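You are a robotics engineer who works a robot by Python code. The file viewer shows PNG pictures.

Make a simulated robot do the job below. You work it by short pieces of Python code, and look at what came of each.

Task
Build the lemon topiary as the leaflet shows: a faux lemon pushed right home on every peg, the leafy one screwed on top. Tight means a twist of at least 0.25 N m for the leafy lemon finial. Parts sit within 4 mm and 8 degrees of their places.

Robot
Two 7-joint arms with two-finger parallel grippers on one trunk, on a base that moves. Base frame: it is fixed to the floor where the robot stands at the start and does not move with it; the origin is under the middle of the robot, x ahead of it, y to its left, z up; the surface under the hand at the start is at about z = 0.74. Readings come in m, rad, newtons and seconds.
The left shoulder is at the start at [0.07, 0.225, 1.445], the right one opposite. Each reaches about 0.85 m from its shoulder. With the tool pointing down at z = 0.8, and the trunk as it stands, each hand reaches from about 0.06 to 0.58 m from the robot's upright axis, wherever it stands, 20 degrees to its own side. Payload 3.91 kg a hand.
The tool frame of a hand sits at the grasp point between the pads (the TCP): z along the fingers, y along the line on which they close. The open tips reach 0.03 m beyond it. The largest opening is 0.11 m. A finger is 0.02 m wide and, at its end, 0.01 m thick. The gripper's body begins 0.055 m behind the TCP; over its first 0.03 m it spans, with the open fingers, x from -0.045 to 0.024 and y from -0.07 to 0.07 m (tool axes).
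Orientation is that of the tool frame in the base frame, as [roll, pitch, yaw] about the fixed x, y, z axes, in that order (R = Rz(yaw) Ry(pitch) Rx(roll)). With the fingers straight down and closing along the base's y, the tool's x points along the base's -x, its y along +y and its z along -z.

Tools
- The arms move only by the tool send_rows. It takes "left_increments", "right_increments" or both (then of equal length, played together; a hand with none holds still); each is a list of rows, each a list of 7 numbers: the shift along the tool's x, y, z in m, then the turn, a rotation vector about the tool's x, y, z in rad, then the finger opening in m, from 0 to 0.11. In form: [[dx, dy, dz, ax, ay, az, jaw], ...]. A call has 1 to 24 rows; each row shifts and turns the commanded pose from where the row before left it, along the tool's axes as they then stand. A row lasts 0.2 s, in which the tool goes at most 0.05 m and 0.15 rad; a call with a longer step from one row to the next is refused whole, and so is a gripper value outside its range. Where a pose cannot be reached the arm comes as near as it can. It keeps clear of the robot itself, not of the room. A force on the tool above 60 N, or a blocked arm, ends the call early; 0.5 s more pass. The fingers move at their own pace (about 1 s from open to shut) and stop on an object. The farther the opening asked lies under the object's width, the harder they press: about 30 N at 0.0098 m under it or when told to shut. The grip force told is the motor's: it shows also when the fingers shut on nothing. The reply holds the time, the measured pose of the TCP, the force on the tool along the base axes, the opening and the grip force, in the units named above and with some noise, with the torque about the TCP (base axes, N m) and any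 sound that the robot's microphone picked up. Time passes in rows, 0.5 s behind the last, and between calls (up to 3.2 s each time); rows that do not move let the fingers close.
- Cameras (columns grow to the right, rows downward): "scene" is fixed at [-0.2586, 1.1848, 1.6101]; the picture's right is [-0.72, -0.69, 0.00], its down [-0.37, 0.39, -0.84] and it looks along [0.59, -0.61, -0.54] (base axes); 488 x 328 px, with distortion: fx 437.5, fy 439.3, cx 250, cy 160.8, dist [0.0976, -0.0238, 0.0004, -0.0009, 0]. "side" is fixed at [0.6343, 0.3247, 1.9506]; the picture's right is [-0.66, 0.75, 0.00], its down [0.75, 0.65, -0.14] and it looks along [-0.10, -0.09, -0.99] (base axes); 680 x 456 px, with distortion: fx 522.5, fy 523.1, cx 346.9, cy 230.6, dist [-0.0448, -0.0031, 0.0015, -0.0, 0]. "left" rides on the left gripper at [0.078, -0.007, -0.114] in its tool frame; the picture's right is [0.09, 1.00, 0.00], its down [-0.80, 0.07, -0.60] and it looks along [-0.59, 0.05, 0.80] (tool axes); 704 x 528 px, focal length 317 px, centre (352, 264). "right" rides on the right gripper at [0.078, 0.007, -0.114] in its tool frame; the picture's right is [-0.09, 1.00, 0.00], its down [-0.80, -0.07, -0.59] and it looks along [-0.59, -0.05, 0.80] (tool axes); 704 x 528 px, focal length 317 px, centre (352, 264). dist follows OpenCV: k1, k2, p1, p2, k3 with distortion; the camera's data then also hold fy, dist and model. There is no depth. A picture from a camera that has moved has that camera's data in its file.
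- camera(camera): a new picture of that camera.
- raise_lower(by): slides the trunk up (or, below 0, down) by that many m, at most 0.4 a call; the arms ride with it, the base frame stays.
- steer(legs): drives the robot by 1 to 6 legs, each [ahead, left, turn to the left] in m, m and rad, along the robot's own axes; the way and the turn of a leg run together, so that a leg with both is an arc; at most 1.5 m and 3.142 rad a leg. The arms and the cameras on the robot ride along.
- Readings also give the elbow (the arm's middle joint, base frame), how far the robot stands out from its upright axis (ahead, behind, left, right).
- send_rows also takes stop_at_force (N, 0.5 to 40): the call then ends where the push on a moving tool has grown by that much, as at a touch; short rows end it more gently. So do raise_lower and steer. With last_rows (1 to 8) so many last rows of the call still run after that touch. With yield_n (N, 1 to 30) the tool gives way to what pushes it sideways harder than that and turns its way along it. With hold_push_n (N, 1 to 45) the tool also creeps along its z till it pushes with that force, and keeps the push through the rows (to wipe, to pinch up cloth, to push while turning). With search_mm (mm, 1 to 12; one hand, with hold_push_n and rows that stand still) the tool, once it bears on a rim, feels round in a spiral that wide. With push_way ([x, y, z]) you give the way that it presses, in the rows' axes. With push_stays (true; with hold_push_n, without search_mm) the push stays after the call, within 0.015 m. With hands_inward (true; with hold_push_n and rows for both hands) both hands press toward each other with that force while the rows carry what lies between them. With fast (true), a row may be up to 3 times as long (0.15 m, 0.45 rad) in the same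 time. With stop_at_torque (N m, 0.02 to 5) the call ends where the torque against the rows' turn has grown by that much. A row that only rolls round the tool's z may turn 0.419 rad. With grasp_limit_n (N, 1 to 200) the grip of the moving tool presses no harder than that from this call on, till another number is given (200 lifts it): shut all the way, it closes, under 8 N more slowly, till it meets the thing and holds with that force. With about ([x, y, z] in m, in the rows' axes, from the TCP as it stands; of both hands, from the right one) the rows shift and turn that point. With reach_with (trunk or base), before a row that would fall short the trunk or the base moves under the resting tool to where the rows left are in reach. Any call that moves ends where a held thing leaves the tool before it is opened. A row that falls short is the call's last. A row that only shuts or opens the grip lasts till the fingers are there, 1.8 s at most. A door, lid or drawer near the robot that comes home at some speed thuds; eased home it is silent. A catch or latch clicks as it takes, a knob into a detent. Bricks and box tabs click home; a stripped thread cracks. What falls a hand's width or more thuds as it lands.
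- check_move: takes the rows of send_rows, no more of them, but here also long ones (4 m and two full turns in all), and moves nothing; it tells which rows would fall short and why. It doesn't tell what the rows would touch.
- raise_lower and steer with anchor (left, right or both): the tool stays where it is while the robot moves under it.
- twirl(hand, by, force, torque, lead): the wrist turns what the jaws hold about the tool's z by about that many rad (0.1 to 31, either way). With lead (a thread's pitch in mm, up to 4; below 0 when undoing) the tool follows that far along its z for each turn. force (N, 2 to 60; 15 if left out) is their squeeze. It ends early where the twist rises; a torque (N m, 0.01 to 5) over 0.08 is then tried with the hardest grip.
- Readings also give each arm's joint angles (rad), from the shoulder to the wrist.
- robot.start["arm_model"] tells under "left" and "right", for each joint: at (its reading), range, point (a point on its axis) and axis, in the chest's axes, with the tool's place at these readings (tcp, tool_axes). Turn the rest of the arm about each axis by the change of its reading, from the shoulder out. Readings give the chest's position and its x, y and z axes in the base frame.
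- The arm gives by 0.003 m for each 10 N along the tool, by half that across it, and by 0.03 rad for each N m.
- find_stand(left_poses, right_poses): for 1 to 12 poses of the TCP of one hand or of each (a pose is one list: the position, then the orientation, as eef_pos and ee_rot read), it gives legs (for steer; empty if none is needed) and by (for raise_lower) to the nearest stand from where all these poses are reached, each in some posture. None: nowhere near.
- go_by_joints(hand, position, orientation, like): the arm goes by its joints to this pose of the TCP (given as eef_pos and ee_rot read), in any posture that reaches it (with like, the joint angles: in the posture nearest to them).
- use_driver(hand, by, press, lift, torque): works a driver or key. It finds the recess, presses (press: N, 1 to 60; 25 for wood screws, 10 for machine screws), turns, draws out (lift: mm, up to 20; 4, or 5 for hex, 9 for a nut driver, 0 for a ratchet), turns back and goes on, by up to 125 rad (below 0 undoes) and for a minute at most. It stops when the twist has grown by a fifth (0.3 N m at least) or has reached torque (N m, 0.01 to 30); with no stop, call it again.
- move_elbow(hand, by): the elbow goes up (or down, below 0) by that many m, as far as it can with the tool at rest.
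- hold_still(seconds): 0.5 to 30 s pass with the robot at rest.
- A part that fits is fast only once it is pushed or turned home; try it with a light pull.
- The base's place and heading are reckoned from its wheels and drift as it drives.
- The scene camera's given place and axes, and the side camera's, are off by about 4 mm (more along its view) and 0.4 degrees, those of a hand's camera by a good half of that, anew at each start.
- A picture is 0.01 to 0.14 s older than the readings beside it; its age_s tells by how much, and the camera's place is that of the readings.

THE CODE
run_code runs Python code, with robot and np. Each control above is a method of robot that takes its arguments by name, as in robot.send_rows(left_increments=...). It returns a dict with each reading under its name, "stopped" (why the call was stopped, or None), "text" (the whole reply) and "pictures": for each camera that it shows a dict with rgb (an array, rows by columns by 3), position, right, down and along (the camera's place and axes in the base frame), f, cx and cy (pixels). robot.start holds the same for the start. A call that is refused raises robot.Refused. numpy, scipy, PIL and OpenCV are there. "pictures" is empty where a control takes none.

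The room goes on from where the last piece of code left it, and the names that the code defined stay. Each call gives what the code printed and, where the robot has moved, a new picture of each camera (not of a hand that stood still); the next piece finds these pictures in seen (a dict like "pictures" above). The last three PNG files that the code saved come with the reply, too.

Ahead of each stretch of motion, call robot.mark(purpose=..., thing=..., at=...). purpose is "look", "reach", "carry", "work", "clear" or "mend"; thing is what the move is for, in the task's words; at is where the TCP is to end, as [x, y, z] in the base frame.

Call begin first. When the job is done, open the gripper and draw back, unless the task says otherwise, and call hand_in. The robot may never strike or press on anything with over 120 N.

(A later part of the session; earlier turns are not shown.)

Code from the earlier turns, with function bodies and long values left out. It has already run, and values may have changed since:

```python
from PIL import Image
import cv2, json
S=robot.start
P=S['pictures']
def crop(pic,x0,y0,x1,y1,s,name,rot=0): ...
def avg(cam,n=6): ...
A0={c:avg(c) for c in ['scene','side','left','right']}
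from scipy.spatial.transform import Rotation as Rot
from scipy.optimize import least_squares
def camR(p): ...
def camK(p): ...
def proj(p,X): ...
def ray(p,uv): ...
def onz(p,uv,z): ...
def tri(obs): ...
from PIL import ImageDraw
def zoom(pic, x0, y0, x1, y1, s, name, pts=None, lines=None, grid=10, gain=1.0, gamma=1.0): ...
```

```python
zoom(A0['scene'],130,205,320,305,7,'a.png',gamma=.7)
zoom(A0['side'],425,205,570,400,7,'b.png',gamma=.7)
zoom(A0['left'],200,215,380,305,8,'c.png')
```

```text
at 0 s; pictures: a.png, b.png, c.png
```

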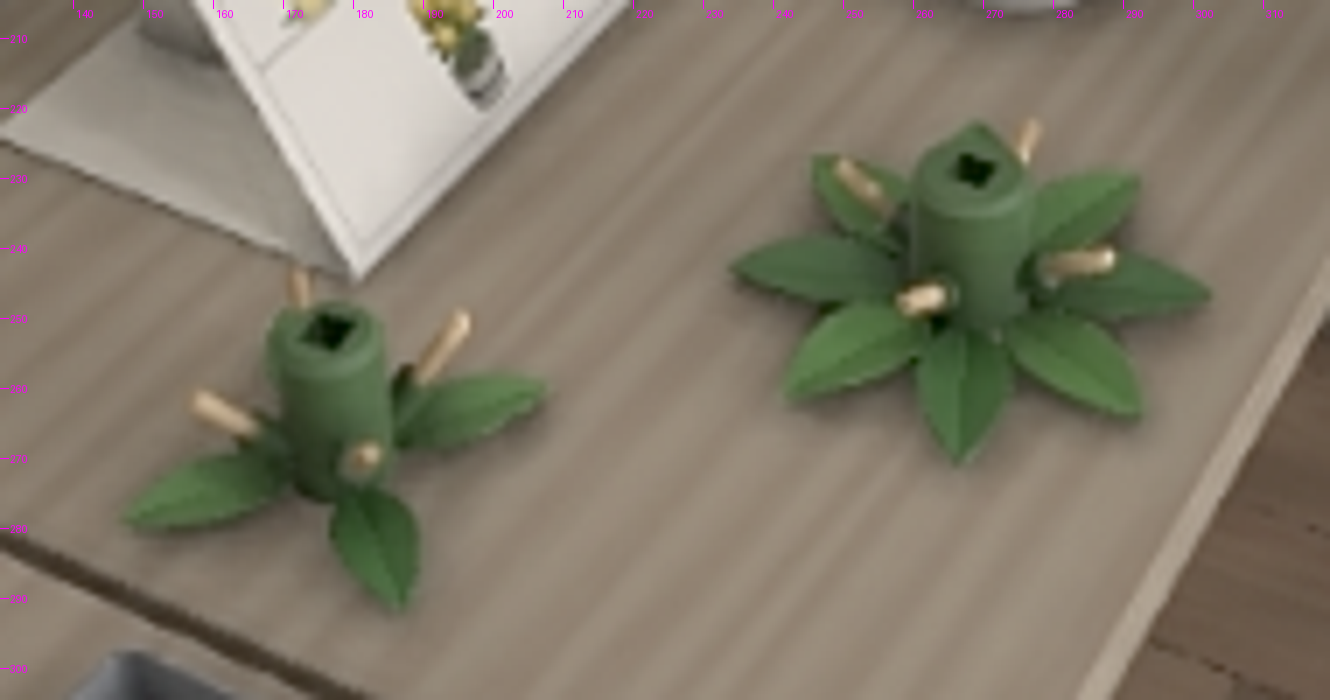

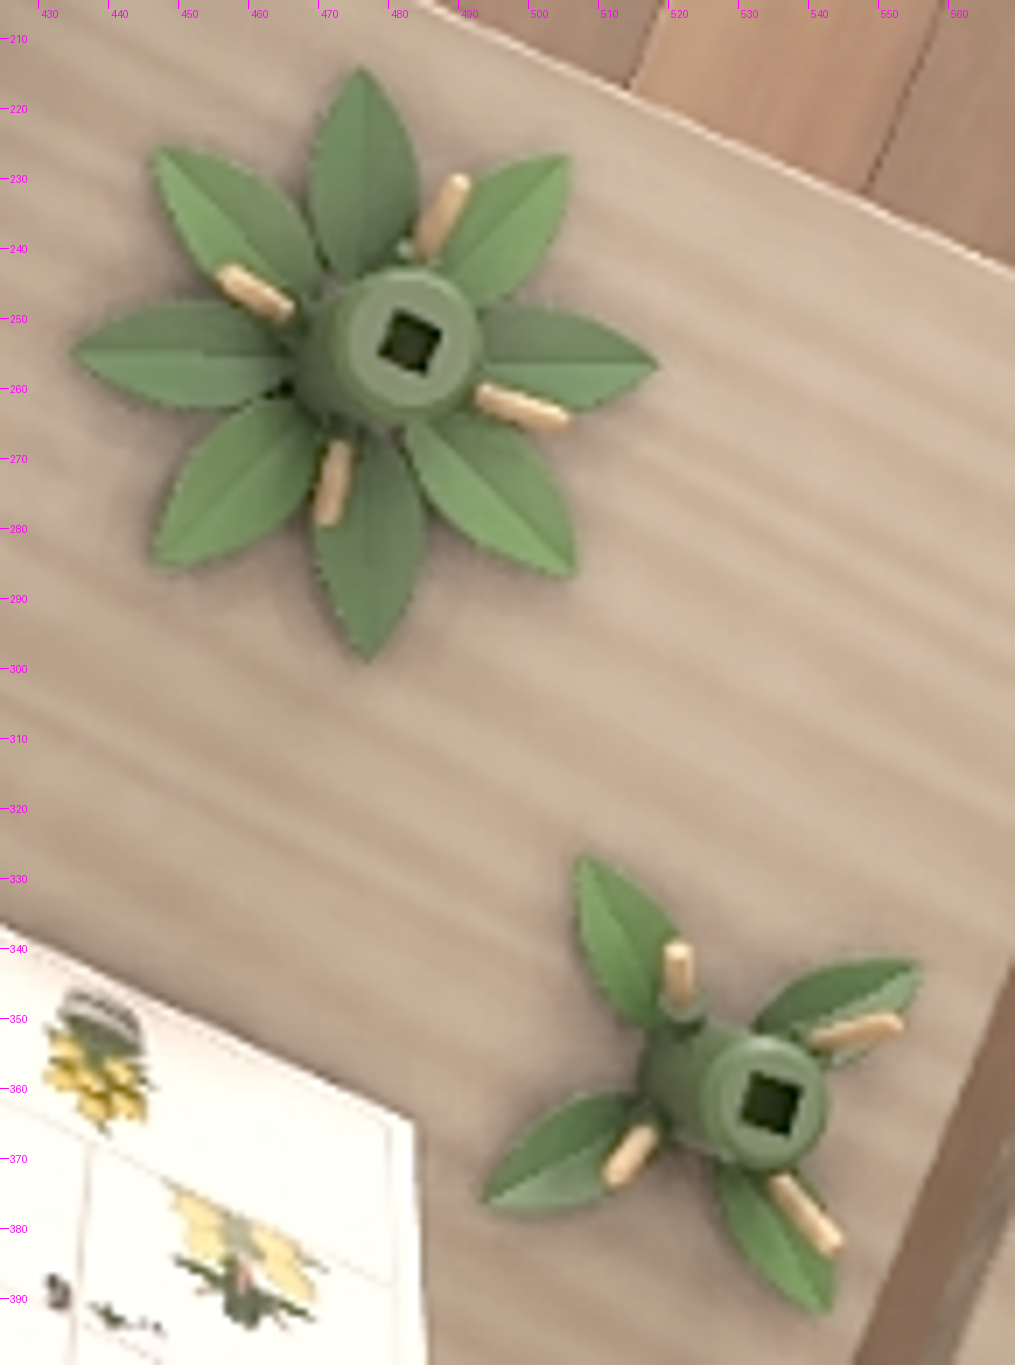

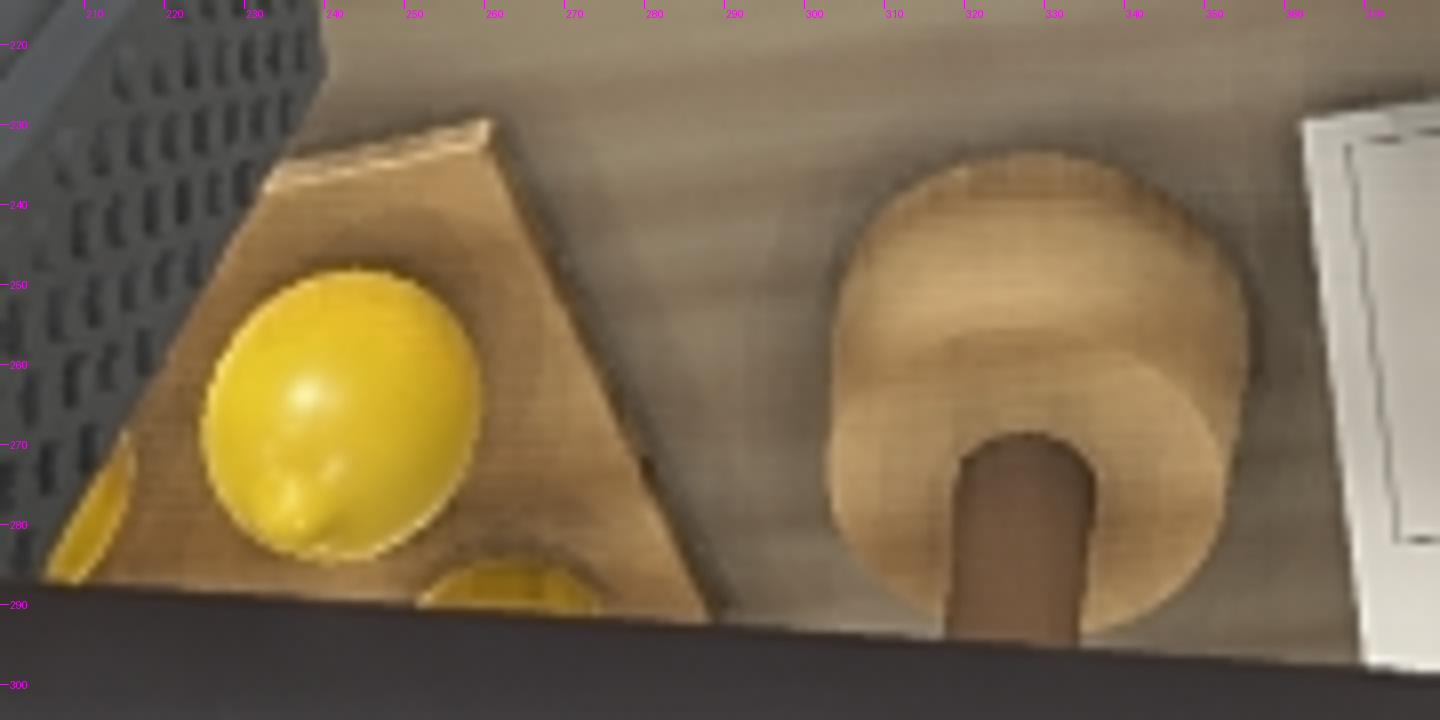

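```python
zoom(A0['scene'],225,90,305,210,11,'a.png',gamma=.8)
zoom(A0['side'],255,262,312,320,18,'b.png',gamma=1,grid=5)
zoom(A0['side'],335,205,420,290,12,'c.png',gamma=.7,grid=5)
```

```text
at 0 s; pictures: a.png, b.png, c.png
```

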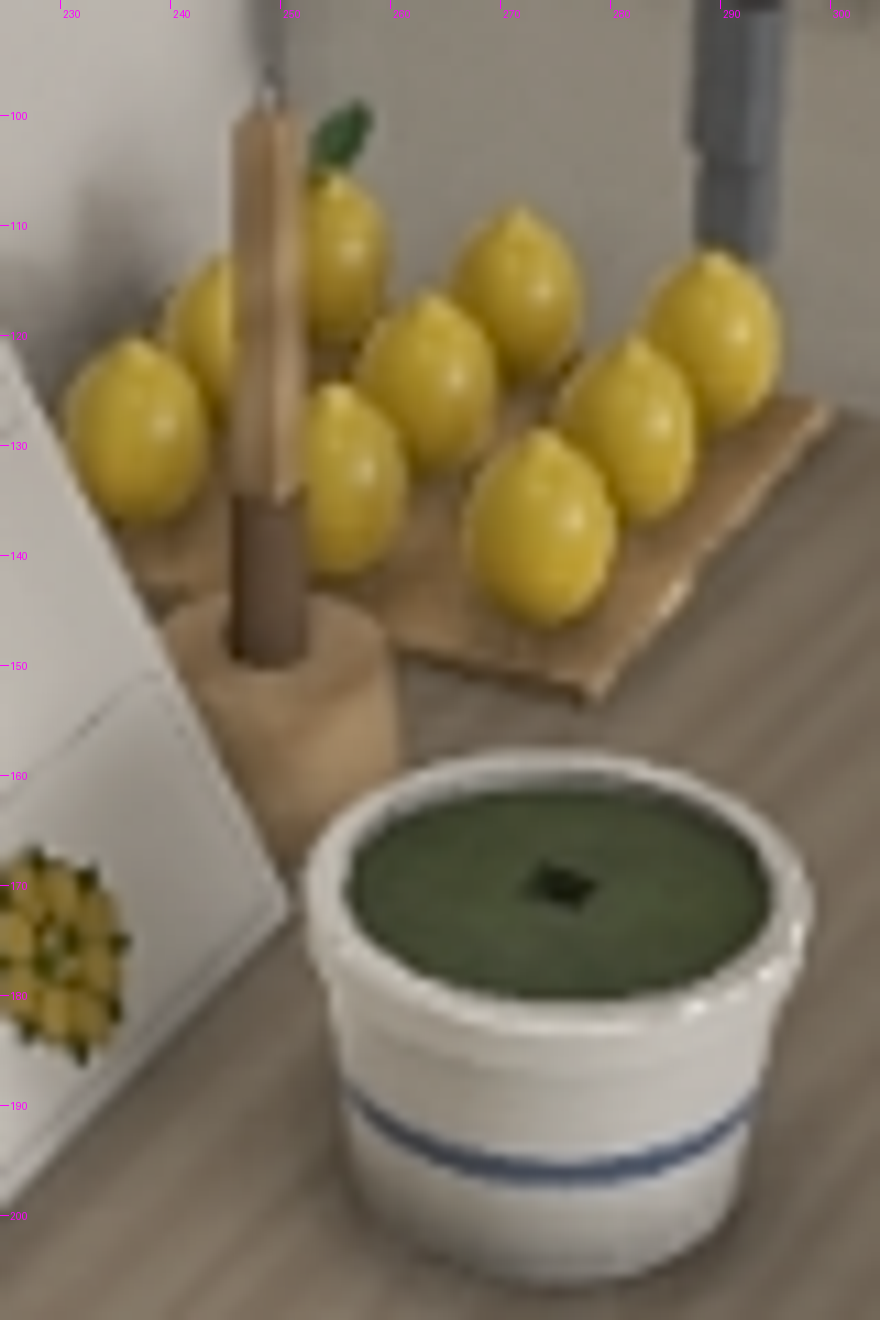

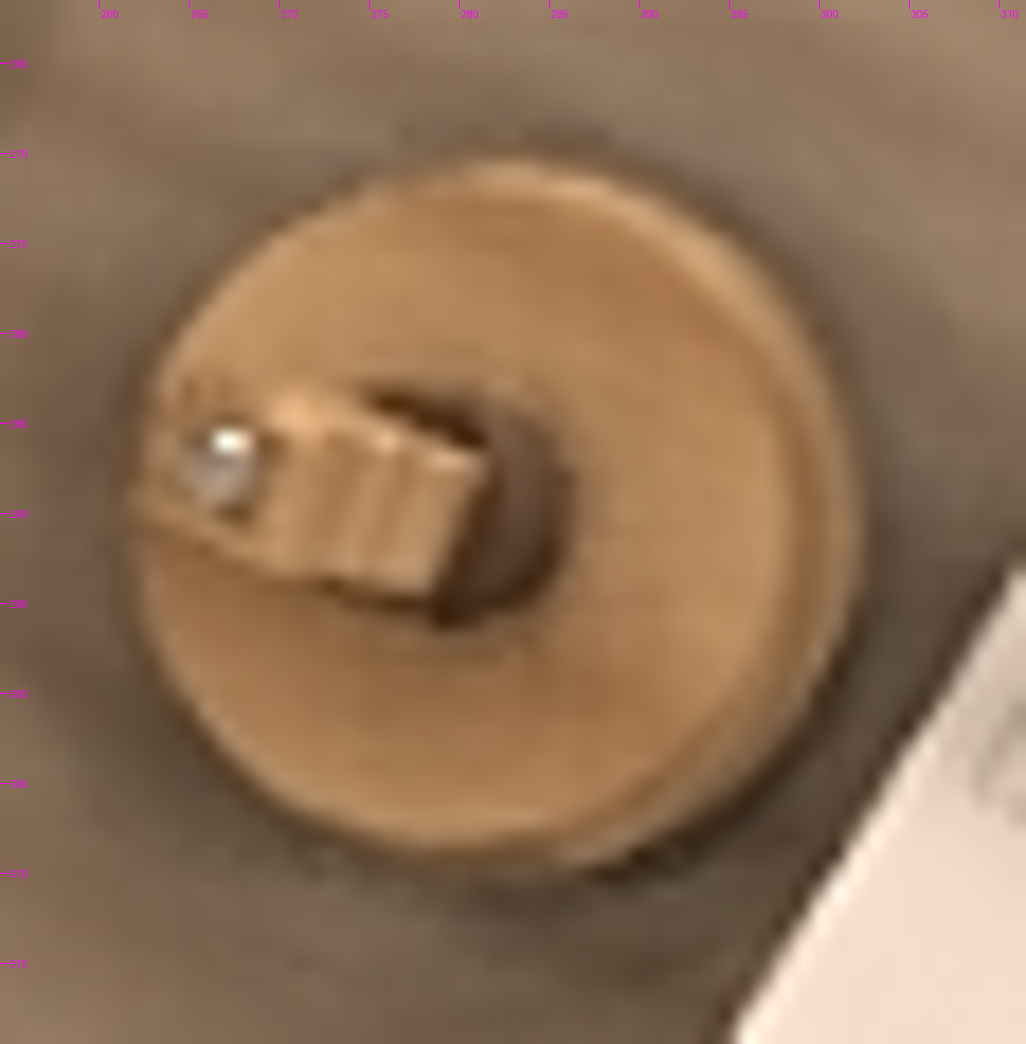

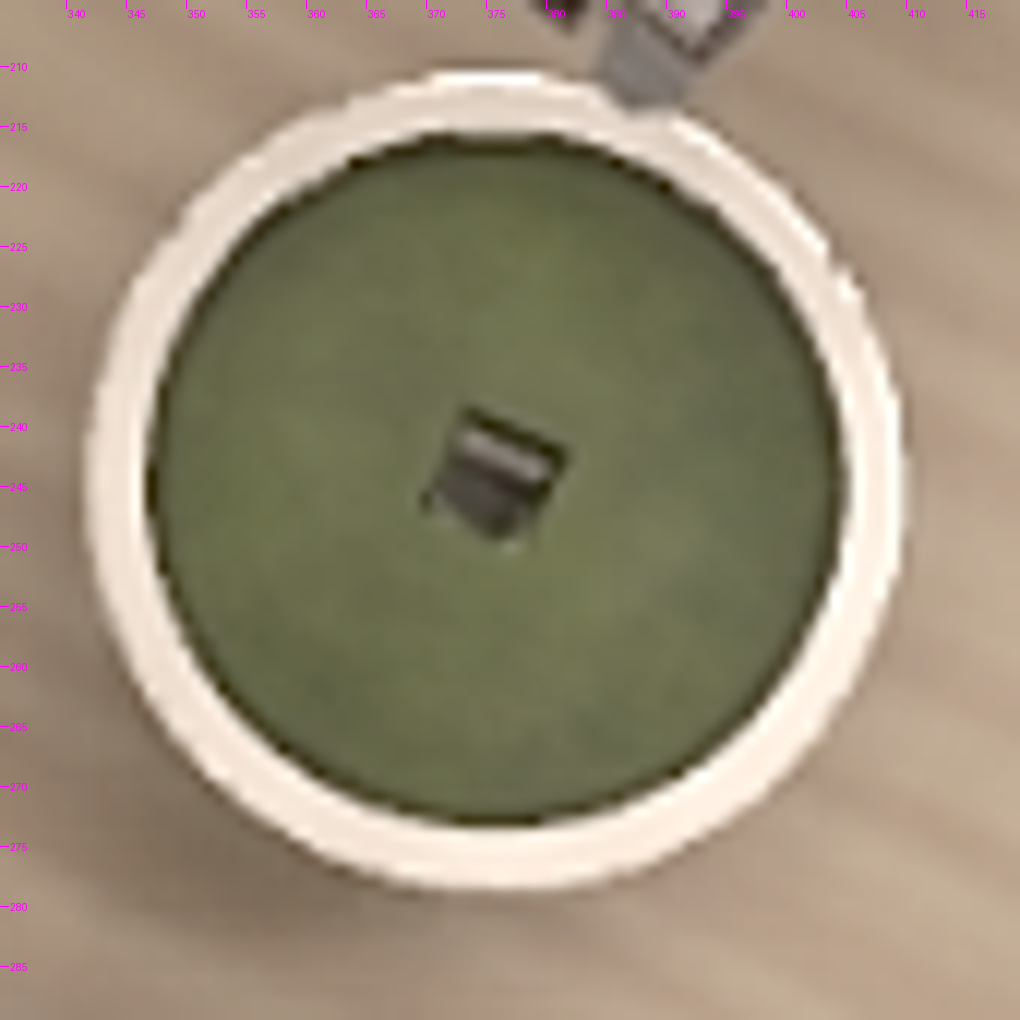

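```python
def Z(x0,y0,s): return lambda X,Y:(X/s+x0-.5,Y/s+y0-.5)
sa=Z(130,205,7); sb=Z(425,205,7); lb=Z(500,0,6); la=Z(340,80,8); lc=Z(200,215,8); rc=Z(370,160,4); s2=Z(225,90,11); d1=Z(100,180,6); d2=Z(255,262,18); d3=Z(335,205,12)
obs={
'B_hole':dict(scene=sa(974,170),side=sb(410,342),left=lb(825,116)),
'B_p-y':dict(scene=sa(1033,123),side=sb(223,273),left=lb(368,213)),
'B_p+x':dict(scene=sa(843,164),side=sb(327,520),left=lb(650,497)),
'B_p+y':dict(scene=sa(908,301),side=sb(563,419)),
'B_p-x':dict(scene=sa(1107,260),side=sb(459,180)),
'B_l0':dict(scene=sa(979,121),side=sb(70,353),left=lb(76,472)),
'B_l1':dict(scene=sa(812,157),side=sb(153,568),left=lb(311,688)),
'B_l2':dict(scene=sa(729,268),side=sb(367,663),left=lb(692,604)),
'B_l3':dict(scene=sa(786,402),side=sb(577,578),left=lb(1072,236)),
'B_l4':dict(scene=sa(959,465),side=sb(660,366)),
'B_l5':dict(scene=sa(1140,417),side=sb(570,155)),
'B_l6':dict(scene=sa(1213,294),side=sb(360,65)),
'B_l7':dict(scene=sa(1139,176),side=sb(153,147)),
'S_hole':dict(scene=sa(328,330),side=sb(772,1103)),
'S_p0':dict(scene=sa(297,269),side=sb(614,1179)),
'S_p1':dict(scene=sa(199,400),side=sb(836,1245)),
'S_p2':dict(scene=sa(366,455),side=sb(896,1022)),
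'S_p3':dict(scene=sa(464,317),side=sb(678,948)),
'S_l0':dict(side=sb(481,1200),left=lb(962,1145)),
'S_l1':dict(scene=sa(122,520),side=sb(829,1314)),
'S_l2':dict(scene=sa(401,611),side=sb(921,964)),
'S_l3':dict(scene=sa(547,393),side=sb(580,854),left=lb(1090,657)),
'leafletA':dict(scene=sa(358,281),side=sb(413,1122),left=lb(848,1113)),
'leafletB':dict(scene=s2(290,910),left=lc(1302,121),right=rc(1252,48)),
'pothole':dict(scene=s2(560,885),side=d3(497,480),left=la(624,659)),
'trayA':dict(scene=s2(598,688),side=d1(950,380),left=lc(491,137),right=rc(714,146)),
'trayB':dict(scene=s2(832,405),side=d1(405,150),right=rc(52,375)),
'lem0':dict(scene=s2(543,434),side=d1(783,415),left=lc(297,522)),
'lem1':dict(scene=s2(632,342),side=d1(585,335),right=rc(430,465)),
'lem2':dict(scene=s2(714,255),side=d1(390,252),right=rc(203,535)),
'screw':dict(scene=s2(268,88),side=d2(222,465)),
}
def adj(p,x):
    q=dict(p); R=Rot.from_rotvec(x[3:6]).as_matrix()
    q['position']=p['position']+x[:3]
    for k in('right','down','along'): q[k]=R@p[k]
    return q
cams=['scene','side','left','right']; names=list(obs)
X0=np.array([tri([(A0[c],uv) for c,uv in obs[n].items()])[0] for n in names])
sig={'scene':(.004,.007),'side':(.004,.007),'left':(.0015,.003),'right':(.0015,.003)}
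def res(v):
    C={c:adj(A0[c],v[6*i:6*i+6]) for i,c in enumerate(cams)}
    X=v[24:].reshape(-1,3); r=[]
    for n,x in zip(names,X):
        for c,uv in obs[n].items(): r+=list((proj(C[c],x)[0]-uv)/.5)
    for i,c in enumerate(cams): r+=list(v[6*i:6*i+3]/sig[c][0])+list(v[6*i+3:6*i+6]/sig[c][1])
    return np.array(r)
sol=least_squares(res,np.r_[np.zeros(24),X0.ravel()],loss='soft_l1')
v=sol.x; print(v[:24].reshape(4,6))
C0={c:adj(A0[c],v[6*i:6*i+6]) for i,c in enumerate(cams)}
PT=dict(zip(names,v[24:].reshape(-1,3)))
for n in names: print(n,PT[n],{c:np.round(proj(C0[c],PT[n])[0]-uv,1).tolist() for c,uv in obs[n].items()})
```

```text
[[-0.0002 -0.0017  0.002  -0.0015 -0.0013  0.0043]
 [-0.0018 -0.0006 -0.0008  0.0057  0.006  -0.    ]
 [ 0.0005  0.001   0.001  -0.0012 -0.0023  0.0005]
 [-0.0002 -0.0006 -0.0013 -0.0035  0.0009 -0.0016]]
B_hole [0.3481 0.4872 0.8067] {'scene': [-0.1, -0.0], 'side': [-0.1, 0.0], 'left': [0.0, -0.1]}
B_p-y [0.366  0.4307 0.7861] {'scene': [-0.1, -0.1], 'side': [-0.2, 0.3], 'left': [0.0, -0.2]}
B_p+x [0.4033 0.5046 0.7858] {'scene': [-0.1, 0.3], 'side': [-0.2, -0.8], 'left': [0.1, 0.2]}
B_p+y [0.33   0.5431 0.7875] {'scene': [0.1, -0.0], 'side': [0.0, 0.1]}
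B_p-x [0.2915 0.4699 0.785 ] {'scene': [0.3, -0.0], 'side': [0.0, 0.3]}
B_l0 [0.4112 0.4121 0.7486] {'scene': [-0.0, 0.0], 'side': [-0.4, 0.0], 'left': [0.1, -0.1]}
B_l1 [0.4464 0.4786 0.7482] {'scene': [0.1, 0.1], 'side': [0.2, -0.1], 'left': [-0.0, 0.1]}
B_l2 [0.4234 0.5509 0.7486] {'scene': [-0.3, 0.1], 'side': [0.1, -0.5], 'left': [-0.0, 0.1]}
B_l3 [0.3565 0.5867 0.7482] {'scene': [-0.8, -0.2], 'side': [0.3, -0.3], 'left': [-0.1, -0.1]}
B_l4 [0.2847 0.5636 0.7492] {'scene': [-0.1, 0.0], 'side': [-0.0, -0.1]}
B_l5 [0.2503 0.4972 0.7503] {'scene': [0.4, -0.0], 'side': [0.0, 0.3]}
B_l6 [0.2727 0.4248 0.7493] {'scene': [0.2, -0.0], 'side': [0.0, 0.2]}
B_l7 [0.3395 0.39   0.7481] {'scene': [0.2, -0.0], 'side': [0.0, 0.2]}
S_hole [0.4569 0.7197 0.8101] {'scene': [0.0, 0.0], 'side': [0.0, 0.0]}
S_p0 [0.5047 0.7007 0.7964] {'scene': [-0.4, -0.0], 'side': [-0.0, -0.3]}
S_p1 [0.475  0.7662 0.7965] {'scene': [-0.3, -0.0], 'side': [-0.0, -0.3]}
S_p2 [0.41   0.7395 0.7954] {'scene': [0.3, 0.0], 'side': [0.0, 0.2]}
S_p3 [0.4373 0.6723 0.7967] {'scene': [0.1, 0.0], 'side': [0.0, 0.1]}
S_l0 [0.5331 0.688  0.7486] {'side': [0.0, -0.0], 'left': [-0.0, 0.0]}
S_l1 [0.4874 0.7962 0.7498] {'scene': [-0.1, -0.0], 'side': [-0.0, -0.1]}
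S_l2 [0.381  0.7512 0.7485] {'scene': [0.2, 0.0], 'side': [0.0, 0.2]}
S_l3 [0.4259 0.6445 0.7456] {'scene': [0.1, -0.0], 'side': [0.2, 0.1], 'left': [-0.0, 0.0]}
leafletA [0.5283 0.6569 0.7459] {'scene': [-0.0, -0.2], 'side': [0.2, 0.1], 'left': [-0.1, -0.1]}
leafletB [0.6407 0.2532 0.7458] {'scene': [0.5, -0.4], 'left': [0.5, -0.3], 'right': [-0.1, 0.2]}
pothole [0.4929 0.2965 0.8423] {'scene': [-0.0, 0.1], 'side': [-0.2, -0.2], 'left': [0.1, 0.1]}
trayA [0.6573 0.088  0.7505] {'scene': [-0.3, -0.3], 'side': [0.6, 0.2], 'left': [-0.2, 0.2], 'right': [-0.1, -0.2]}
trayB [ 0.7312 -0.1344  0.7498] {'scene': [-0.0, -0.5], 'side': [0.2, 0.2], 'right': [-0.1, -0.1]}
lem0 [0.7054 0.0629 0.818 ] {'scene': [0.1, 0.5], 'side': [0.1, -0.0], 'left': [-0.0, 0.2]}
lem1 [ 0.7325 -0.014   0.8159] {'scene': [-0.2, 0.5], 'side': [-0.8, -0.3], 'right': [0.2, -0.1]}
lem2 [ 0.7564 -0.0879  0.8168] {'scene': [-0.2, 0.3], 'side': [-0.1, -0.2], 'right': [0.1, 0.0]}
screw [0.702  0.2023 0.9956] {'scene': [0.2, -0.0], 'side': [0.0, 0.1]}
at 0 s; pictures: none, as the robot has not moved
```

```python
def zat(p,uv,xy):
    d=ray(p,uv); t=((np.array(xy)-p['position'][:2])@d[:2])/(d[:2]@d[:2]); return p['position']+t*d
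st=PT['screw'][:2]
for n,uv in dict(sqtop=s2(268,115),sqbot=s2(268,492),standtop=s2(268,645)).items(): print(n,zat(C0['scene'],uv,st))
def sq(p,uvs,z):
    X=onz(p,uvs,z); c=X.mean(0); e=np.roll(X,-1,0)-X
    print('centre',c,'sides',np.linalg.norm(e,axis=1),'ang',np.degrees(np.arctan2(e[:,1],e[:,0]))%90)
print('pot');sq(C0['left'],[la(544,604),la(695,574),la(703,714),la(555,745)],.8423)
sq(C0['side'],[d3(467,403),d3(573,451),d3(527,556),d3(420,511)],.8423)
print('big');sq(C0['left'],[lb(783,68),lb(899,36),lb(864,165),lb(756,191)],.8067)
sq(C0['side'],[sb(394,306),sb(444,326),sb(426,377),sb(376,358)],.8067)
print('small');sq(C0['side'],[sb(752,1069),sb(805,1083),sb(792,1137),sb(738,1122)],.810)
print('stem edge',onz(C0['side'],[d2(485,460),d2(432,595)],.86))
e=np.diff(onz(C0['side'],[d2(485,460),d2(432,595)],.86),axis=0)[0];print(np.degrees(np.arctan2(e[1],e[0]))%90,np.linalg.norm(e))
for pre,ks in (('B',['B_p-y','B_p+x','B_p+y','B_p-x']),('S',['S_p0','S_p1','S_p2','S_p3'])):
    c=PT[pre+'_hole']
    for k in ks:
        d=PT[k]-c; print(k,np.degrees(np.arctan2(d[1],d[0])),np.hypot(d[0],d[1]),d[2])
# peg bases
for n,o in {'B-y':dict(side=sb(288,312),left=lb(482,163)),'B+x':dict(side=sb(337,443),left=lb(628,338),scene=sa(878,195)),'B-x':dict(side=sb(425,255),scene=sa(1047,266)),'S1':dict(side=sb(775,1178),scene=sa(256,428)),'S3':dict(side=sb(680,1003),scene=sa(420,376))}.items():
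    X,r=tri([(C0[c],uv) for c,uv in o.items()]); d=X-PT[n[0]+'_hole']; print(n,X,r,np.hypot(d[0],d[1]),d[2],np.degrees(np.arctan2(d[1],d[0])))
# pot rim
print(onz(C0['side'],[d3(85,480),d3(906,480),d3(497,70),d3(497,890)],.845))
print('hub dia big',np.linalg.norm(np.diff(onz(C0['side'],[sb(410,268),sb(410,422)],.802),axis=0)),'small',np.linalg.norm(np.diff(onz(C0['side'],[sb(765,1035),sb(765,1172)],.805),axis=0)))
print('lemon dia',np.linalg.norm(np.diff(onz(C0['side'],[d1(803,352),d1(803,493)],.783),axis=0)))
print('trunk dia',np.linalg.norm(np.diff(onz(C0['left'],[lc(952,490),lc(1097,490)],.81),axis=0)))
```

```text
sqtop [0.7024 0.2027 0.9866]
sqbot [0.7025 0.2028 0.854 ]
standtop [0.7026 0.2029 0.7964]
pot
centre [0.493  0.2964 0.8423] sides [0.0207 0.0199 0.021  0.0203] ang [16.4345 16.2047 17.4638 15.386 ]
centre [0.4931 0.297  0.8423] sides [0.0207 0.0205 0.0206 0.0211] ang [16.5191 17.0109 18.1318 17.2885]
big
centre [0.3481 0.4873 0.8067] sides [0.0168 0.0167 0.0162 0.0163] ang [18.7023 16.812  17.2069 18.5907]
centre [0.3478 0.4873 0.8067] sides [0.0169 0.0173 0.0168 0.0176] ang [19.0726 19.6219 20.1044 20.0768]
small
centre [0.4569 0.7196 0.81  ] sides [0.0169 0.0169 0.0173 0.0167] ang [26.1427 24.6712 25.4166 23.497 ]
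stem edge [[0.6913 0.2073 0.86  ]
 [0.7068 0.2131 0.86  ]]
20.2702535302067 0.01651280841051343
B_p-y -72.4246987690217 0.05927844874114109 -0.020604738714968374
B_p+x 17.50212352600616 0.05785308373316834 -0.020918162704709586
B_p+y 107.9286996434332 0.05873453594832227 -0.019211264090564728
B_p-x -162.98959945766268 0.05915031709533852 -0.02179273290361161
S_p0 -21.71885593885353 0.05141010272793408 -0.013686786123491723
S_p1 68.7320073408944 0.04993574374294458 -0.01356674027689364
S_p2 157.04679799680528 0.050947114880434345 -0.01467751490990632
S_p3 -112.47103274952478 0.05122048050936382 -0.013391172100638449
B-y [0.357  0.4565 0.7693] [[0.1, -0.0], [-0.2, 0.2]] 0.032041891537802174 -0.03740503683251317 -73.85481699282072
B+x [0.3829 0.496  0.7756] [[-0.0, 1.0], [0.8, 3.8], [2.2, 0.6]] 0.03589936351223072 -0.03114539690755902 14.074752514769983
B-x [0.3146 0.4786 0.7726] [[0.0, 0.3], [0.3, -0.0]] 0.034610079265187346 -0.03415358167059657 -165.59943514323857
S1 [0.4687 0.7477 0.7731] [[-0.0, -0.1], [-0.0, -0.0]] 0.03034392332561783 -0.03696019002996853 67.19261705755027
S3 [0.4458 0.6899 0.7734] [[-0.1, -0.3], [-0.3, -0.0]] 0.031781984936340615 -0.03663415254914559 -110.48575827452517
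[[0.5413 0.242  0.845 ]
 [0.4456 0.3519 0.845 ]
 [0.4373 0.2491 0.845 ]
 [0.5483 0.3442 0.845 ]]
hub dia big 0.0488793106751585 small 0.04142121159788395
lemon dia 0.05290938564539424
trunk dia 0.02822104464637639
at 0 s; pictures: none, as the robot has not moved
```

```python
TA=np.radians(17.0); RT=Rot.from_euler('z',TA).as_matrix()
toT=lambda X:np.array(X)@RT
print('table corners',toT(onz(C0['side'],[(224,88),(600,258),(108,310)],.744)))
X,r=tri([(C0['right'],(109,0)),(C0['side'],(165,88))]);print('counter?',X,r)
X,r=tri([(C0['scene'],(128,152)),(C0['side'],(490,470))]);print('leaflet top',X,r)
X,r=tri([(C0['scene'],(212.5,97.5)),(C0['side'],(272.5,358))]);print('leaflet top',X,toT(X),r)
for n in PT: 
    if n[0] not in 'BS' or 'hole' in n: print(n,toT(PT[n]))
# lemon centres from side view
im=A0['side']['rgb'].astype(int); m=((im[...,0]-im[...,2]>110)&(im[...,1]-im[...,2]>75)).astype(np.uint8)
m[:,265:]=0
n,lab,stt,cen=cv2.connectedComponentsWithStats(m)
LEM=[]
for i in range(1,n):
    if stt[i,4]>100:
        X=onz(C0['side'],cen[i],.782); LEM.append(X); print(stt[i],X,toT(X))
zoom(A0['side'],0,0,340,456,3,'a.png',grid=20)
zoom(A0['scene'],230,0,488,200,5,'b.png',grid=20)
zoom(A0['side'],300,0,680,230,3.5,'c.png',grid=20,gamma=.7)
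```

```text
table corners [[ 0.3458 -0.349   0.744 ]
 [ 0.3599  0.6352  0.744 ]
 [ 0.935  -0.3598  0.744 ]]
counter? [0.7355 1.1413 3.3886] [[1.6, -5.9], [-10.8, 1.0]]
leaflet top [0.6765 0.6988 1.0083] [[-3.3, -0.7], [-1.3, -5.3]]
leaflet top [0.7872 0.2933 0.998 ] [0.8386 0.0503 0.998 ] [[-0.3, -0.0], [-0.0, -0.6]]
B_hole [0.4754 0.3642 0.8067]
S_hole [0.6474 0.5546 0.8101]
leafletA [0.6972 0.4737 0.7459]
leafletB [0.6868 0.0548 0.7458]
pothole [0.558  0.1394 0.8423]
trayA [ 0.6543 -0.108   0.7505]
trayB [ 0.66   -0.3423  0.7498]
lem0 [ 0.6929 -0.1461  0.818 ]
lem1 [ 0.6964 -0.2275  0.8159]
lem2 [ 0.6977 -0.3052  0.8168]
screw [ 0.7304 -0.0118  0.9956]
[158 211  24  23 432] [ 0.7539 -0.0902  0.782 ] [ 0.6946 -0.3067  0.782 ]
[190 225  24  23 437] [ 0.7291 -0.0145  0.782 ] [ 0.693 -0.227  0.782]
[222 238  24  23 430] [0.7039 0.0612 0.782 ] [ 0.691  -0.1473  0.782 ]
[143 244  24  23 444] [ 0.8304 -0.0648  0.782 ] [ 0.7751 -0.3047  0.782 ]
[174 258  25  23 449] [0.8056 0.0107 0.782 ] [ 0.7735 -0.2253  0.782 ]
[207 272  24  22 431] [0.7805 0.0863 0.782 ] [ 0.7717 -0.1456  0.782 ]
[129 277  23  22 278] [ 0.9011 -0.0393  0.782 ] [ 0.8503 -0.301   0.782 ]
[159 291  25  23 449] [0.8812 0.0357 0.782 ] [ 0.8532 -0.2235  0.782 ]
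[192 305  24  23 441] [0.8565 0.1113 0.782 ] [ 0.8516 -0.1439  0.782 ]
at 0 s; pictures: a.png, b.png, c.png
```

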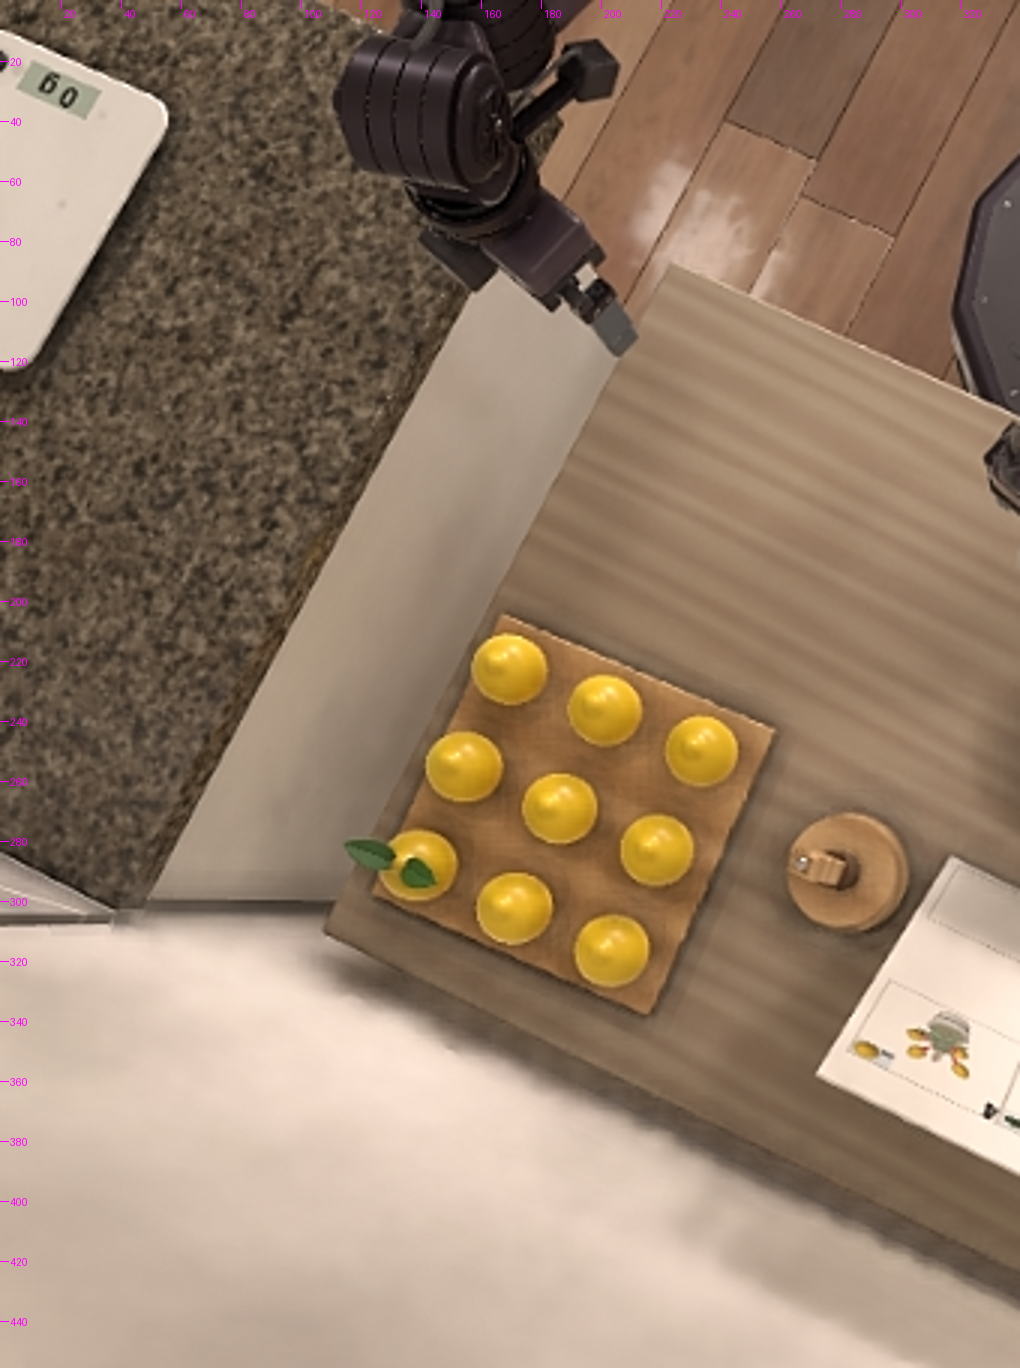

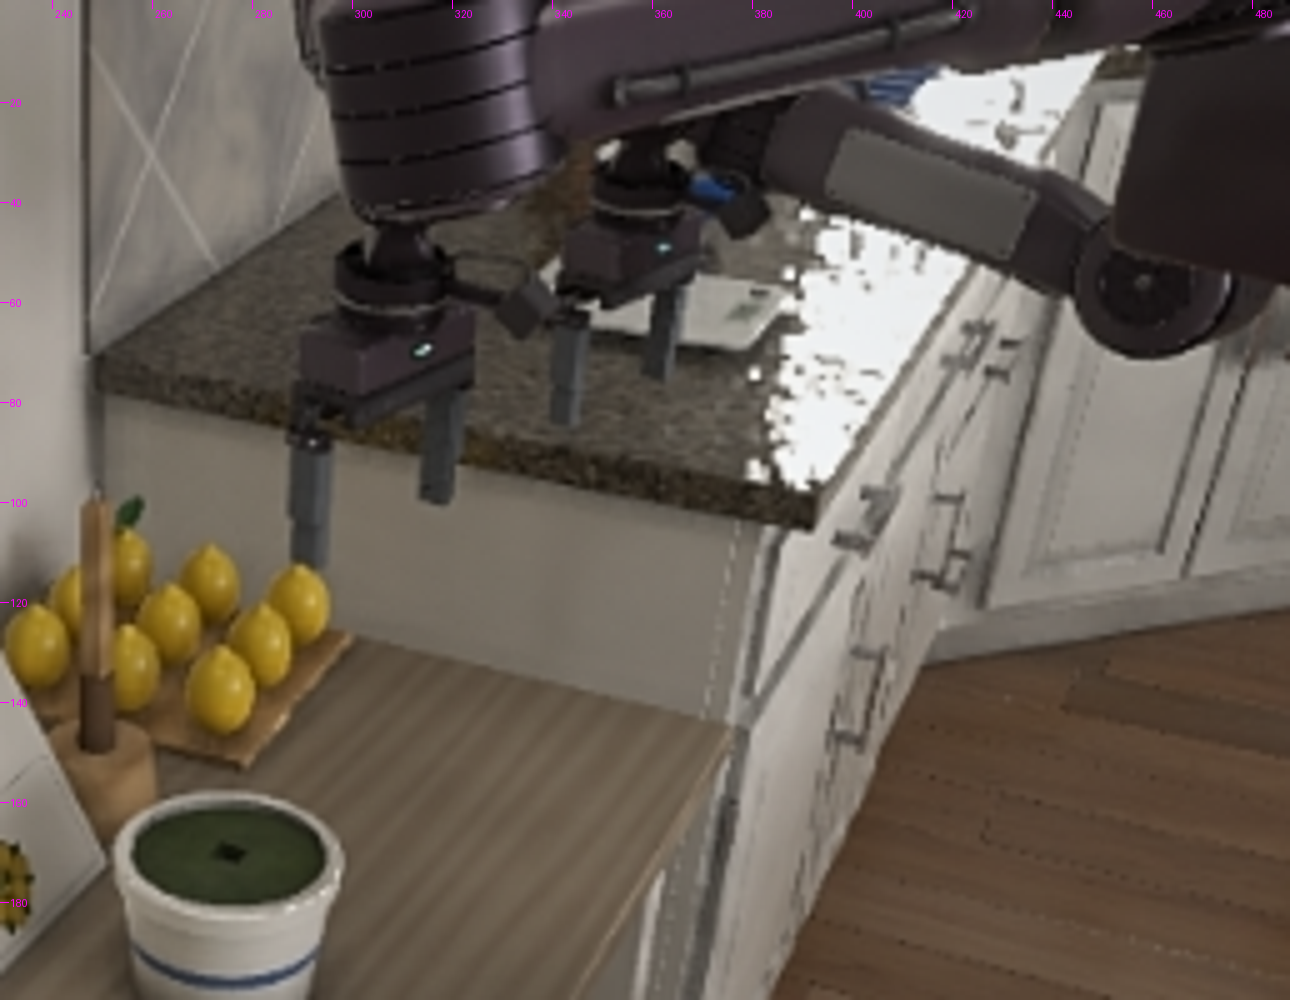

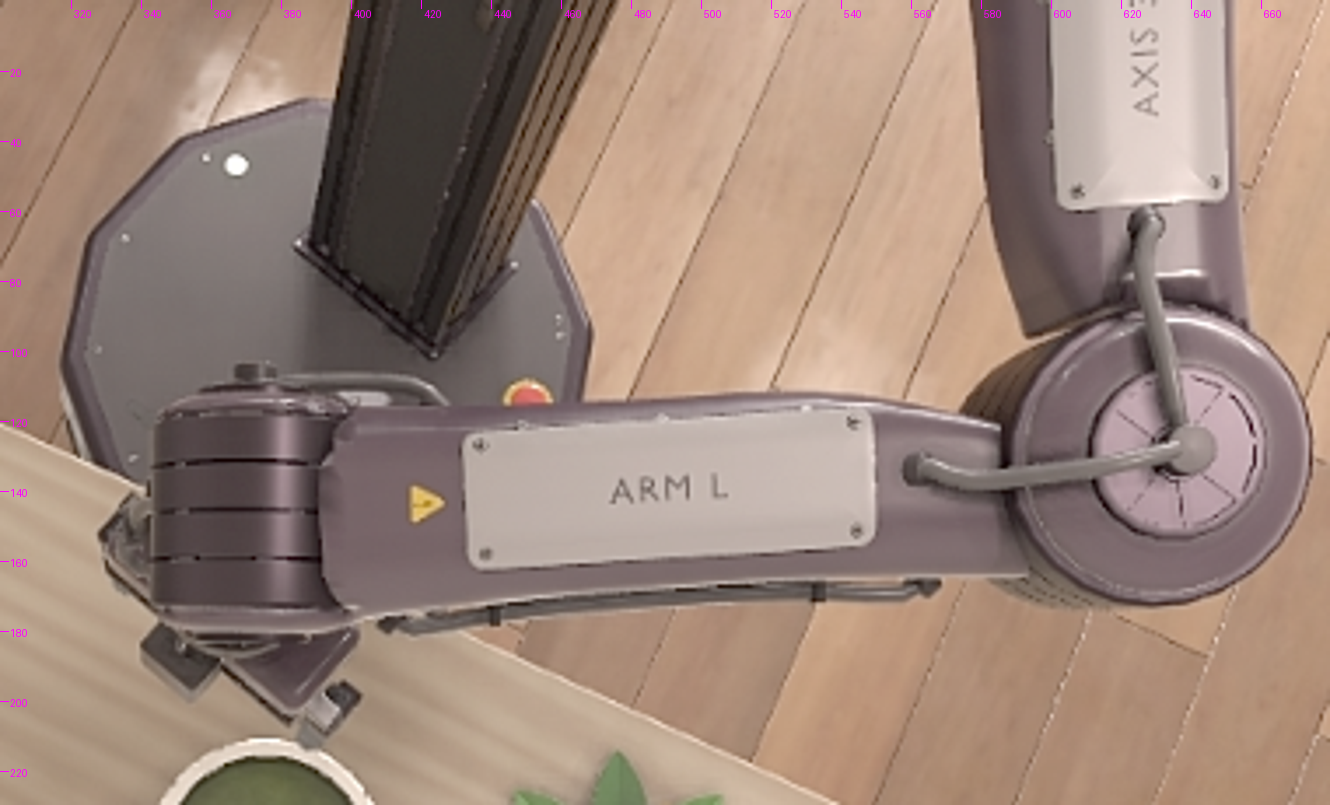

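```python
X,r=tri([(C0['scene'],(393,97)),(C0['side'],(187,42))]);print('counter corner',X,toT(X),r)
X,r=tri([(C0['scene'],(249,71)),(C0['side'],(42,304))]);print('counter back corner',X,toT(X),r)
AM=S['arm_model']
def skew(a): return np.array([[0,-a[2],a[1]],[a[2],0,-a[0]],[-a[1],a[0],0]])
class Arm:
    def __init__(s,m):
        s.q0=np.array(m['at']); s.lo,s.hi=np.array(m['range']).T
        s.pt=np.array(m['point']); s.ax=np.array(m['axis']); s.ax/=np.linalg.norm(s.ax,axis=1)[:,None]
        s.tcp=np.array(m['tcp']); u,_,vt=np.linalg.svd(np.array(m['tool_axes']).T); s.R0=u@vt
        s.K=[skew(a) for a in s.ax]; s.K2=[k@k for k in s.K]
    def fk(s,q,full=False):
        R=np.eye(3); t=np.zeros(3); P=np.zeros((7,3)); A=np.zeros((7,3))
        for i in range(7):
            P[i]=R@s.pt[i]+t; A[i]=R@s.ax[i]
            d=q[i]-s.q0[i]; Ri=np.eye(3)+np.sin(d)*s.K[i]+(1-np.cos(d))*s.K2[i]
            t=t+R@(s.pt[i]-Ri@s.pt[i]); R=R@Ri
        p=R@s.tcp+t; R=R@s.R0
        return (p,R,P,A) if full else (p,R)
    def ik(s,p,R,q,iters=60,marg=0.03,center=0.0):
        q=np.array(q,float); lo=s.lo+marg; hi=s.hi-marg; q=np.clip(q,lo,hi)
        for it in range(iters):
            pp,RR,P,A=s.fk(q,True)
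            e=np.r_[p-pp,0.3*Rot.from_matrix(R@RR.T).as_rotvec()]
            if np.linalg.norm(e)<2e-4 and (center==0 or it>15): return q,np.linalg.norm(e)
            J=np.r_[np.cross(A,pp-P).T,0.3*A.T]
            free=np.ones(7,bool)
            for _ in range(3):
                Jf=J*free; Ji=Jf.T@np.linalg.inv(Jf@Jf.T+1e-4*np.eye(6)); dq=Ji@e
                if center and it<iters-10:
                    x=(2*q-s.lo-s.hi)/(s.hi-s.lo); g=-center*x**5*free
                    dq=dq+(g-Ji@(Jf@g))
                bad=((q<=lo+1e-9)&(dq<0))|((q>=hi-1e-9)&(dq>0))
                if not (bad&free).any(): break
                free&=~bad
            m=np.abs(dq).max()
            if m>.3: dq*=.3/m
            q=np.clip(q+dq*free,lo,hi)
        return q,np.linalg.norm(e)
    def margin(s,q): return np.minimum(q-s.lo,s.hi-q)
ARM={h:Arm(AM[h]) for h in('left','right')}
for h in ARM:
    p,R,P_,A_=ARM[h].fk(np.zeros(7),True); print(h,p,'\n',R,'\n',P_,'\n',A_)
    p,R=ARM[h].fk(S[h+'_joint angles']); CA=np.array(S['chest axes']).T
    print(CA@p+S['chest position'],S[h+'_eef_pos'])
```

```text
counter corner [ 0.4322 -0.2879  0.9194] [ 0.3291 -0.4017  0.9194] [[-2.0, 0.7], [-0.1, -3.6]]
counter back corner [ 1.0262 -0.1256  0.9132] [ 0.9446 -0.4202  0.9132] [[-0.5, 0.0], [-0.0, -1.1]]
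left [ 0.0674  0.2245 -0.8492] 
 [[-1.     -0.      0.0041]
 [-0.      1.      0.0009]
 [-0.0041  0.0009 -1.    ]] 
 [[ 0.064   0.1538  0.0006]
 [ 0.064   0.2238  0.0007]
 [ 0.0644  0.2238 -0.0893]
 [ 0.0852  0.2239 -0.2992]
 [ 0.0664  0.2242 -0.5843]
 [ 0.0667  0.2243 -0.6592]
 [ 0.0669  0.2244 -0.7142]] 
 [[ 0.     -1.     -0.0008]
 [ 1.     -0.      0.0041]
 [-0.0042 -0.0008  1.    ]
 [-0.0001 -1.     -0.0008]
 [ 1.     -0.0001  0.0042]
 [-0.0001 -1.     -0.0009]
 [-0.0041 -0.0009  1.    ]]
[0.4539 0.2202 1.0847] [0.4587, 0.219, 1.0833]
right [ 0.0675 -0.2255 -0.8498] 
 [[-1.      0.      0.0041]
 [ 0.      1.      0.0008]
 [-0.0041  0.0008 -1.    ]] 
 [[ 0.064  -0.1562  0.0003]
 [ 0.064  -0.2262  0.0003]
 [ 0.0644 -0.2262 -0.0897]
 [ 0.0853 -0.2259 -0.2997]
 [ 0.0665 -0.2257 -0.5848]
 [ 0.0668 -0.2256 -0.6598]
 [ 0.067  -0.2256 -0.7148]] 
 [[ 0.     -1.     -0.0008]
 [-1.      0.     -0.0042]
 [ 0.0042  0.0009 -1.    ]
 [-0.0001 -1.     -0.0009]
 [-1.      0.     -0.0041]
 [-0.     -1.     -0.0009]
 [ 0.0041  0.0008 -1.    ]]
[ 0.5319 -0.1611  1.0356] [0.5348, -0.1625, 1.0323]
at 0 s; pictures: none, as the robot has not moved
```

```python
import time, itertools
def dirv(az,el): az,el=np.radians([az,el]); return np.array([np.cos(el)*np.cos(az),np.cos(el)*np.sin(az),np.sin(el)])
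def frame(z,x):
    z=np.array(z,float);z/=np.linalg.norm(z);x=np.array(x,float);x=x-z*(x@z);x/=np.linalg.norm(x);return np.c_[x,np.cross(z,x),z]
def lemon_R(axis,beta,side):
    # axis: lemon's top direction. hand leans by beta from it toward 'side'; tool x (camera) leans toward the lemon's bottom
    axis=np.array(axis,float);side=np.array(side,float);side=side-axis*(side@axis);side/=np.linalg.norm(side);b=np.radians(beta)
    h=np.cos(b)*axis+np.sin(b)*side; x=-np.sin(b)*axis+np.cos(b)*side
    return frame(-h,x)
UP=np.array([0,0,1.])
POT=np.array([.558,.139,0])
rng=np.random.default_rng(0)
def seeds(h,n):
    a=ARM[h]; out=[np.array([.6,.5,-.5,1.3,0,-1.2,0]),np.array([1.0,.8,-1.0,1.5,-.8,-.8,1.5]),np.array([.8,.3,0,1.0,0,-1.5,-1.5])]
    while len(out)<n: out.append(np.array([rng.uniform(0,1.8),rng.uniform(0,1.4),rng.uniform(-1.8,.8),rng.uniform(.5,2.2),rng.uniform(-1,1),rng.uniform(-1.8,.5),rng.uniform(-2.5,2.5)]))
    return out[:n]
def best_ik(h,stand,p,R,n=4):
    ub,wb,hd,zc=stand; Rz=Rot.from_euler('z',hd,degrees=True).as_matrix(); o=np.array([ub+.006,wb,zc])
    pc=Rz.T@(np.array(p)-o); Rc=Rz.T@R; best=(-1,None)
    for q0 in seeds(h,n):
        q,e=ARM[h].ik(pc,Rc,q0,iters=45,center=.3)
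        if e<1e-3:
            _,_,P_,_=ARM[h].fk(q,True); Pw=P_@Rz.T+o
            m=ARM[h].margin(q); m=min(m[[0,1,2,4,5,6]].min(),m[3]-.2 if q[3]<1 else m[3])
            if Pw[3,2]<.98: m=min(m,(Pw[3,2]-.9)*2)
            if m>best[0]: best=(m,q)
    return best
tasks={}
tasks['stem pick']=('right',[.730,-.012,.965],[frame(-UP,dirv(a,0)) for a in(180,270)])
tasks['stem hi']=('right',POT+[0,0,1.09],[frame(-UP,dirv(a,0)) for a in(180,270)])
for nm,(u,w) in dict(l0=(.691,-.147),l2=(.695,-.307),l8=(.852,-.144),l7=(.853,-.224)).items():
    tasks[nm]=('right',[u,w,.792],[lemon_R(UP,30,[-1,0,0])])
tasks['fin pick']=('right',[.853,-.303,.80],[frame(-UP,dirv(180,0))])
for az,el,r,z in [(a,32,.075,.96) for a in(0,90,180,270)]+[(a,50,.06,1.03) for a in(45,135,225,315)]:
    ax=dirv(az,el); p=POT+dirv(az,0)*r+[0,0,z]
    tasks[f'peg{az}']=('right',p,[lemon_R(ax,30,UP)])
    tasks[f'peg{az}b']=('right',p+ax*.06,[lemon_R(ax,30,UP)])
tasks['big pick']=('left',[.475,.364,.80],[lemon_R(UP,45,dirv(a,0))@np.diag(f) for a in(135,) for f in([1,1,1],[-1,-1,1])])
tasks['big hi']=('left',POT+[0,0,1.12],[lemon_R(UP,45,dirv(a,0))@np.diag(f) for a in(135,) for f in([1,1,1],[-1,-1,1])])
tasks['big lo']=('left',POT+[0,0,.96],[lemon_R(UP,45,dirv(a,0))@np.diag(f) for a in(135,) for f in([1,1,1],[-1,-1,1])])
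tasks['sm pick']=('left',[.647,.555,.81],[frame(-UP,dirv(188,0))])
tasks['sm hi']=('left',POT+[0,0,1.13],[frame(-UP,dirv(a,0)) for a in(180,90)])
t0=time.time()
print(list(tasks))
for stand in [(.22,.05,0,1.25),(.22,.05,0,1.15),(.22,.15,0,1.25),(.15,.05,0,1.25),(.22,.05,0,1.35)]:
    out=[max(best_ik(h,stand,p,R,3)[0] for R in Rs) for h,p,Rs in tasks.values()]
    print(stand,' '.join(f'{k}:{o:.2f}' for k,o in zip(tasks,out)),time.time()-t0)
```

```text
['stem pick', 'stem hi', 'l0', 'l2', 'l8', 'l7', 'fin pick', 'peg0', 'peg0b', 'peg90', 'peg90b', 'peg180', 'peg180b', 'peg270', 'peg270b', 'peg45', 'peg45b', 'peg135', 'peg135b', 'peg225', 'peg225b', 'peg315', 'peg315b', 'big pick', 'big hi', 'big lo', 'sm pick', 'sm hi']
(0.22, 0.05, 0, 1.25) stem pick:0.23 stem hi:0.32 l0:0.66 l2:0.74 l8:0.79 l7:0.77 fin pick:0.45 peg0:0.08 peg0b:-1.00 peg90:-1.00 peg90b:-1.00 peg180:-1.00 peg180b:-1.00 peg270:0.04 peg270b:-1.00 peg45:0.06 peg45b:-1.00 peg135:0.04 peg135b:-1.00 peg225:-1.00 peg225b:-1.00 peg315:-1.00 peg315b:-1.00 big pick:0.46 big hi:-1.00 big lo:-1.00 sm pick:0.24 sm hi:0.21 4.77316427230835
(0.22, 0.05, 0, 1.15) stem pick:0.23 stem hi:0.29 l0:0.31 l2:0.53 l8:0.42 l7:0.46 fin pick:0.11 peg0:0.10 peg0b:-1.00 peg90:-1.00 peg90b:-1.00 peg180:0.09 peg180b:0.09 peg270:-1.00 peg270b:-1.00 peg45:0.06 peg45b:-1.00 peg135:0.13 peg135b:0.07 peg225:-1.00 peg225b:-1.00 peg315:-1.00 peg315b:-1.00 big pick:0.18 big hi:-1.00 big lo:-1.00 sm pick:0.07 sm hi:0.13 10.280393600463867
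(0.22, 0.15, 0, 1.25) stem pick:0.20 stem hi:0.29 l0:0.68 l2:0.91 l8:0.77 l7:0.77 fin pick:-0.00 peg0:0.12 peg0b:0.10 peg90:-1.00 peg90b:-1.00 peg180:0.11 peg180b:-1.00 peg270:-1.00 peg270b:-1.00 peg45:0.22 peg45b:0.21 peg135:0.32 peg135b:0.29 peg225:-1.00 peg225b:-1.00 peg315:-1.00 peg315b:-1.00 big pick:0.32 big hi:-1.00 big lo:0.10 sm pick:0.21 sm hi:0.29 14.019538402557373
(0.15, 0.05, 0, 1.25) stem pick:0.19 stem hi:0.29 l0:0.80 l2:0.85 l8:0.55 l7:0.54 fin pick:-1.00 peg0:-1.00 peg0b:-1.00 peg90:-1.00 peg90b:-1.00 peg180:0.08 peg180b:0.03 peg270:0.03 peg270b:-1.00 peg45:-1.00 peg45b:-1.00 peg135:0.06 peg135b:-1.00 peg225:-1.00 peg225b:-1.00 peg315:-1.00 peg315b:-1.00 big pick:0.54 big hi:0.03 big lo:0.19 sm pick:0.36 sm hi:0.21 17.905251026153564
(0.22, 0.05, 0, 1.35) stem pick:0.22 stem hi:0.31 l0:0.96 l2:1.05 l8:0.63 l7:0.61 fin pick:-1.00 peg0:0.04 peg0b:-1.00 peg90:-1.00 peg90b:-1.00 peg180:0.22 peg180b:0.07 peg270:0.15 peg270b:0.15 peg45:0.04 peg45b:-1.00 peg135:0.03 peg135b:-1.00 peg225:0.04 peg225b:-1.00 peg315:-1.00 peg315b:-1.00 big pick:0.81 big hi:-1.00 big lo:0.24 sm pick:0.59 sm hi:0.24 21.374181985855103
at 0 s; pictures: none, as the robot has not moved
```

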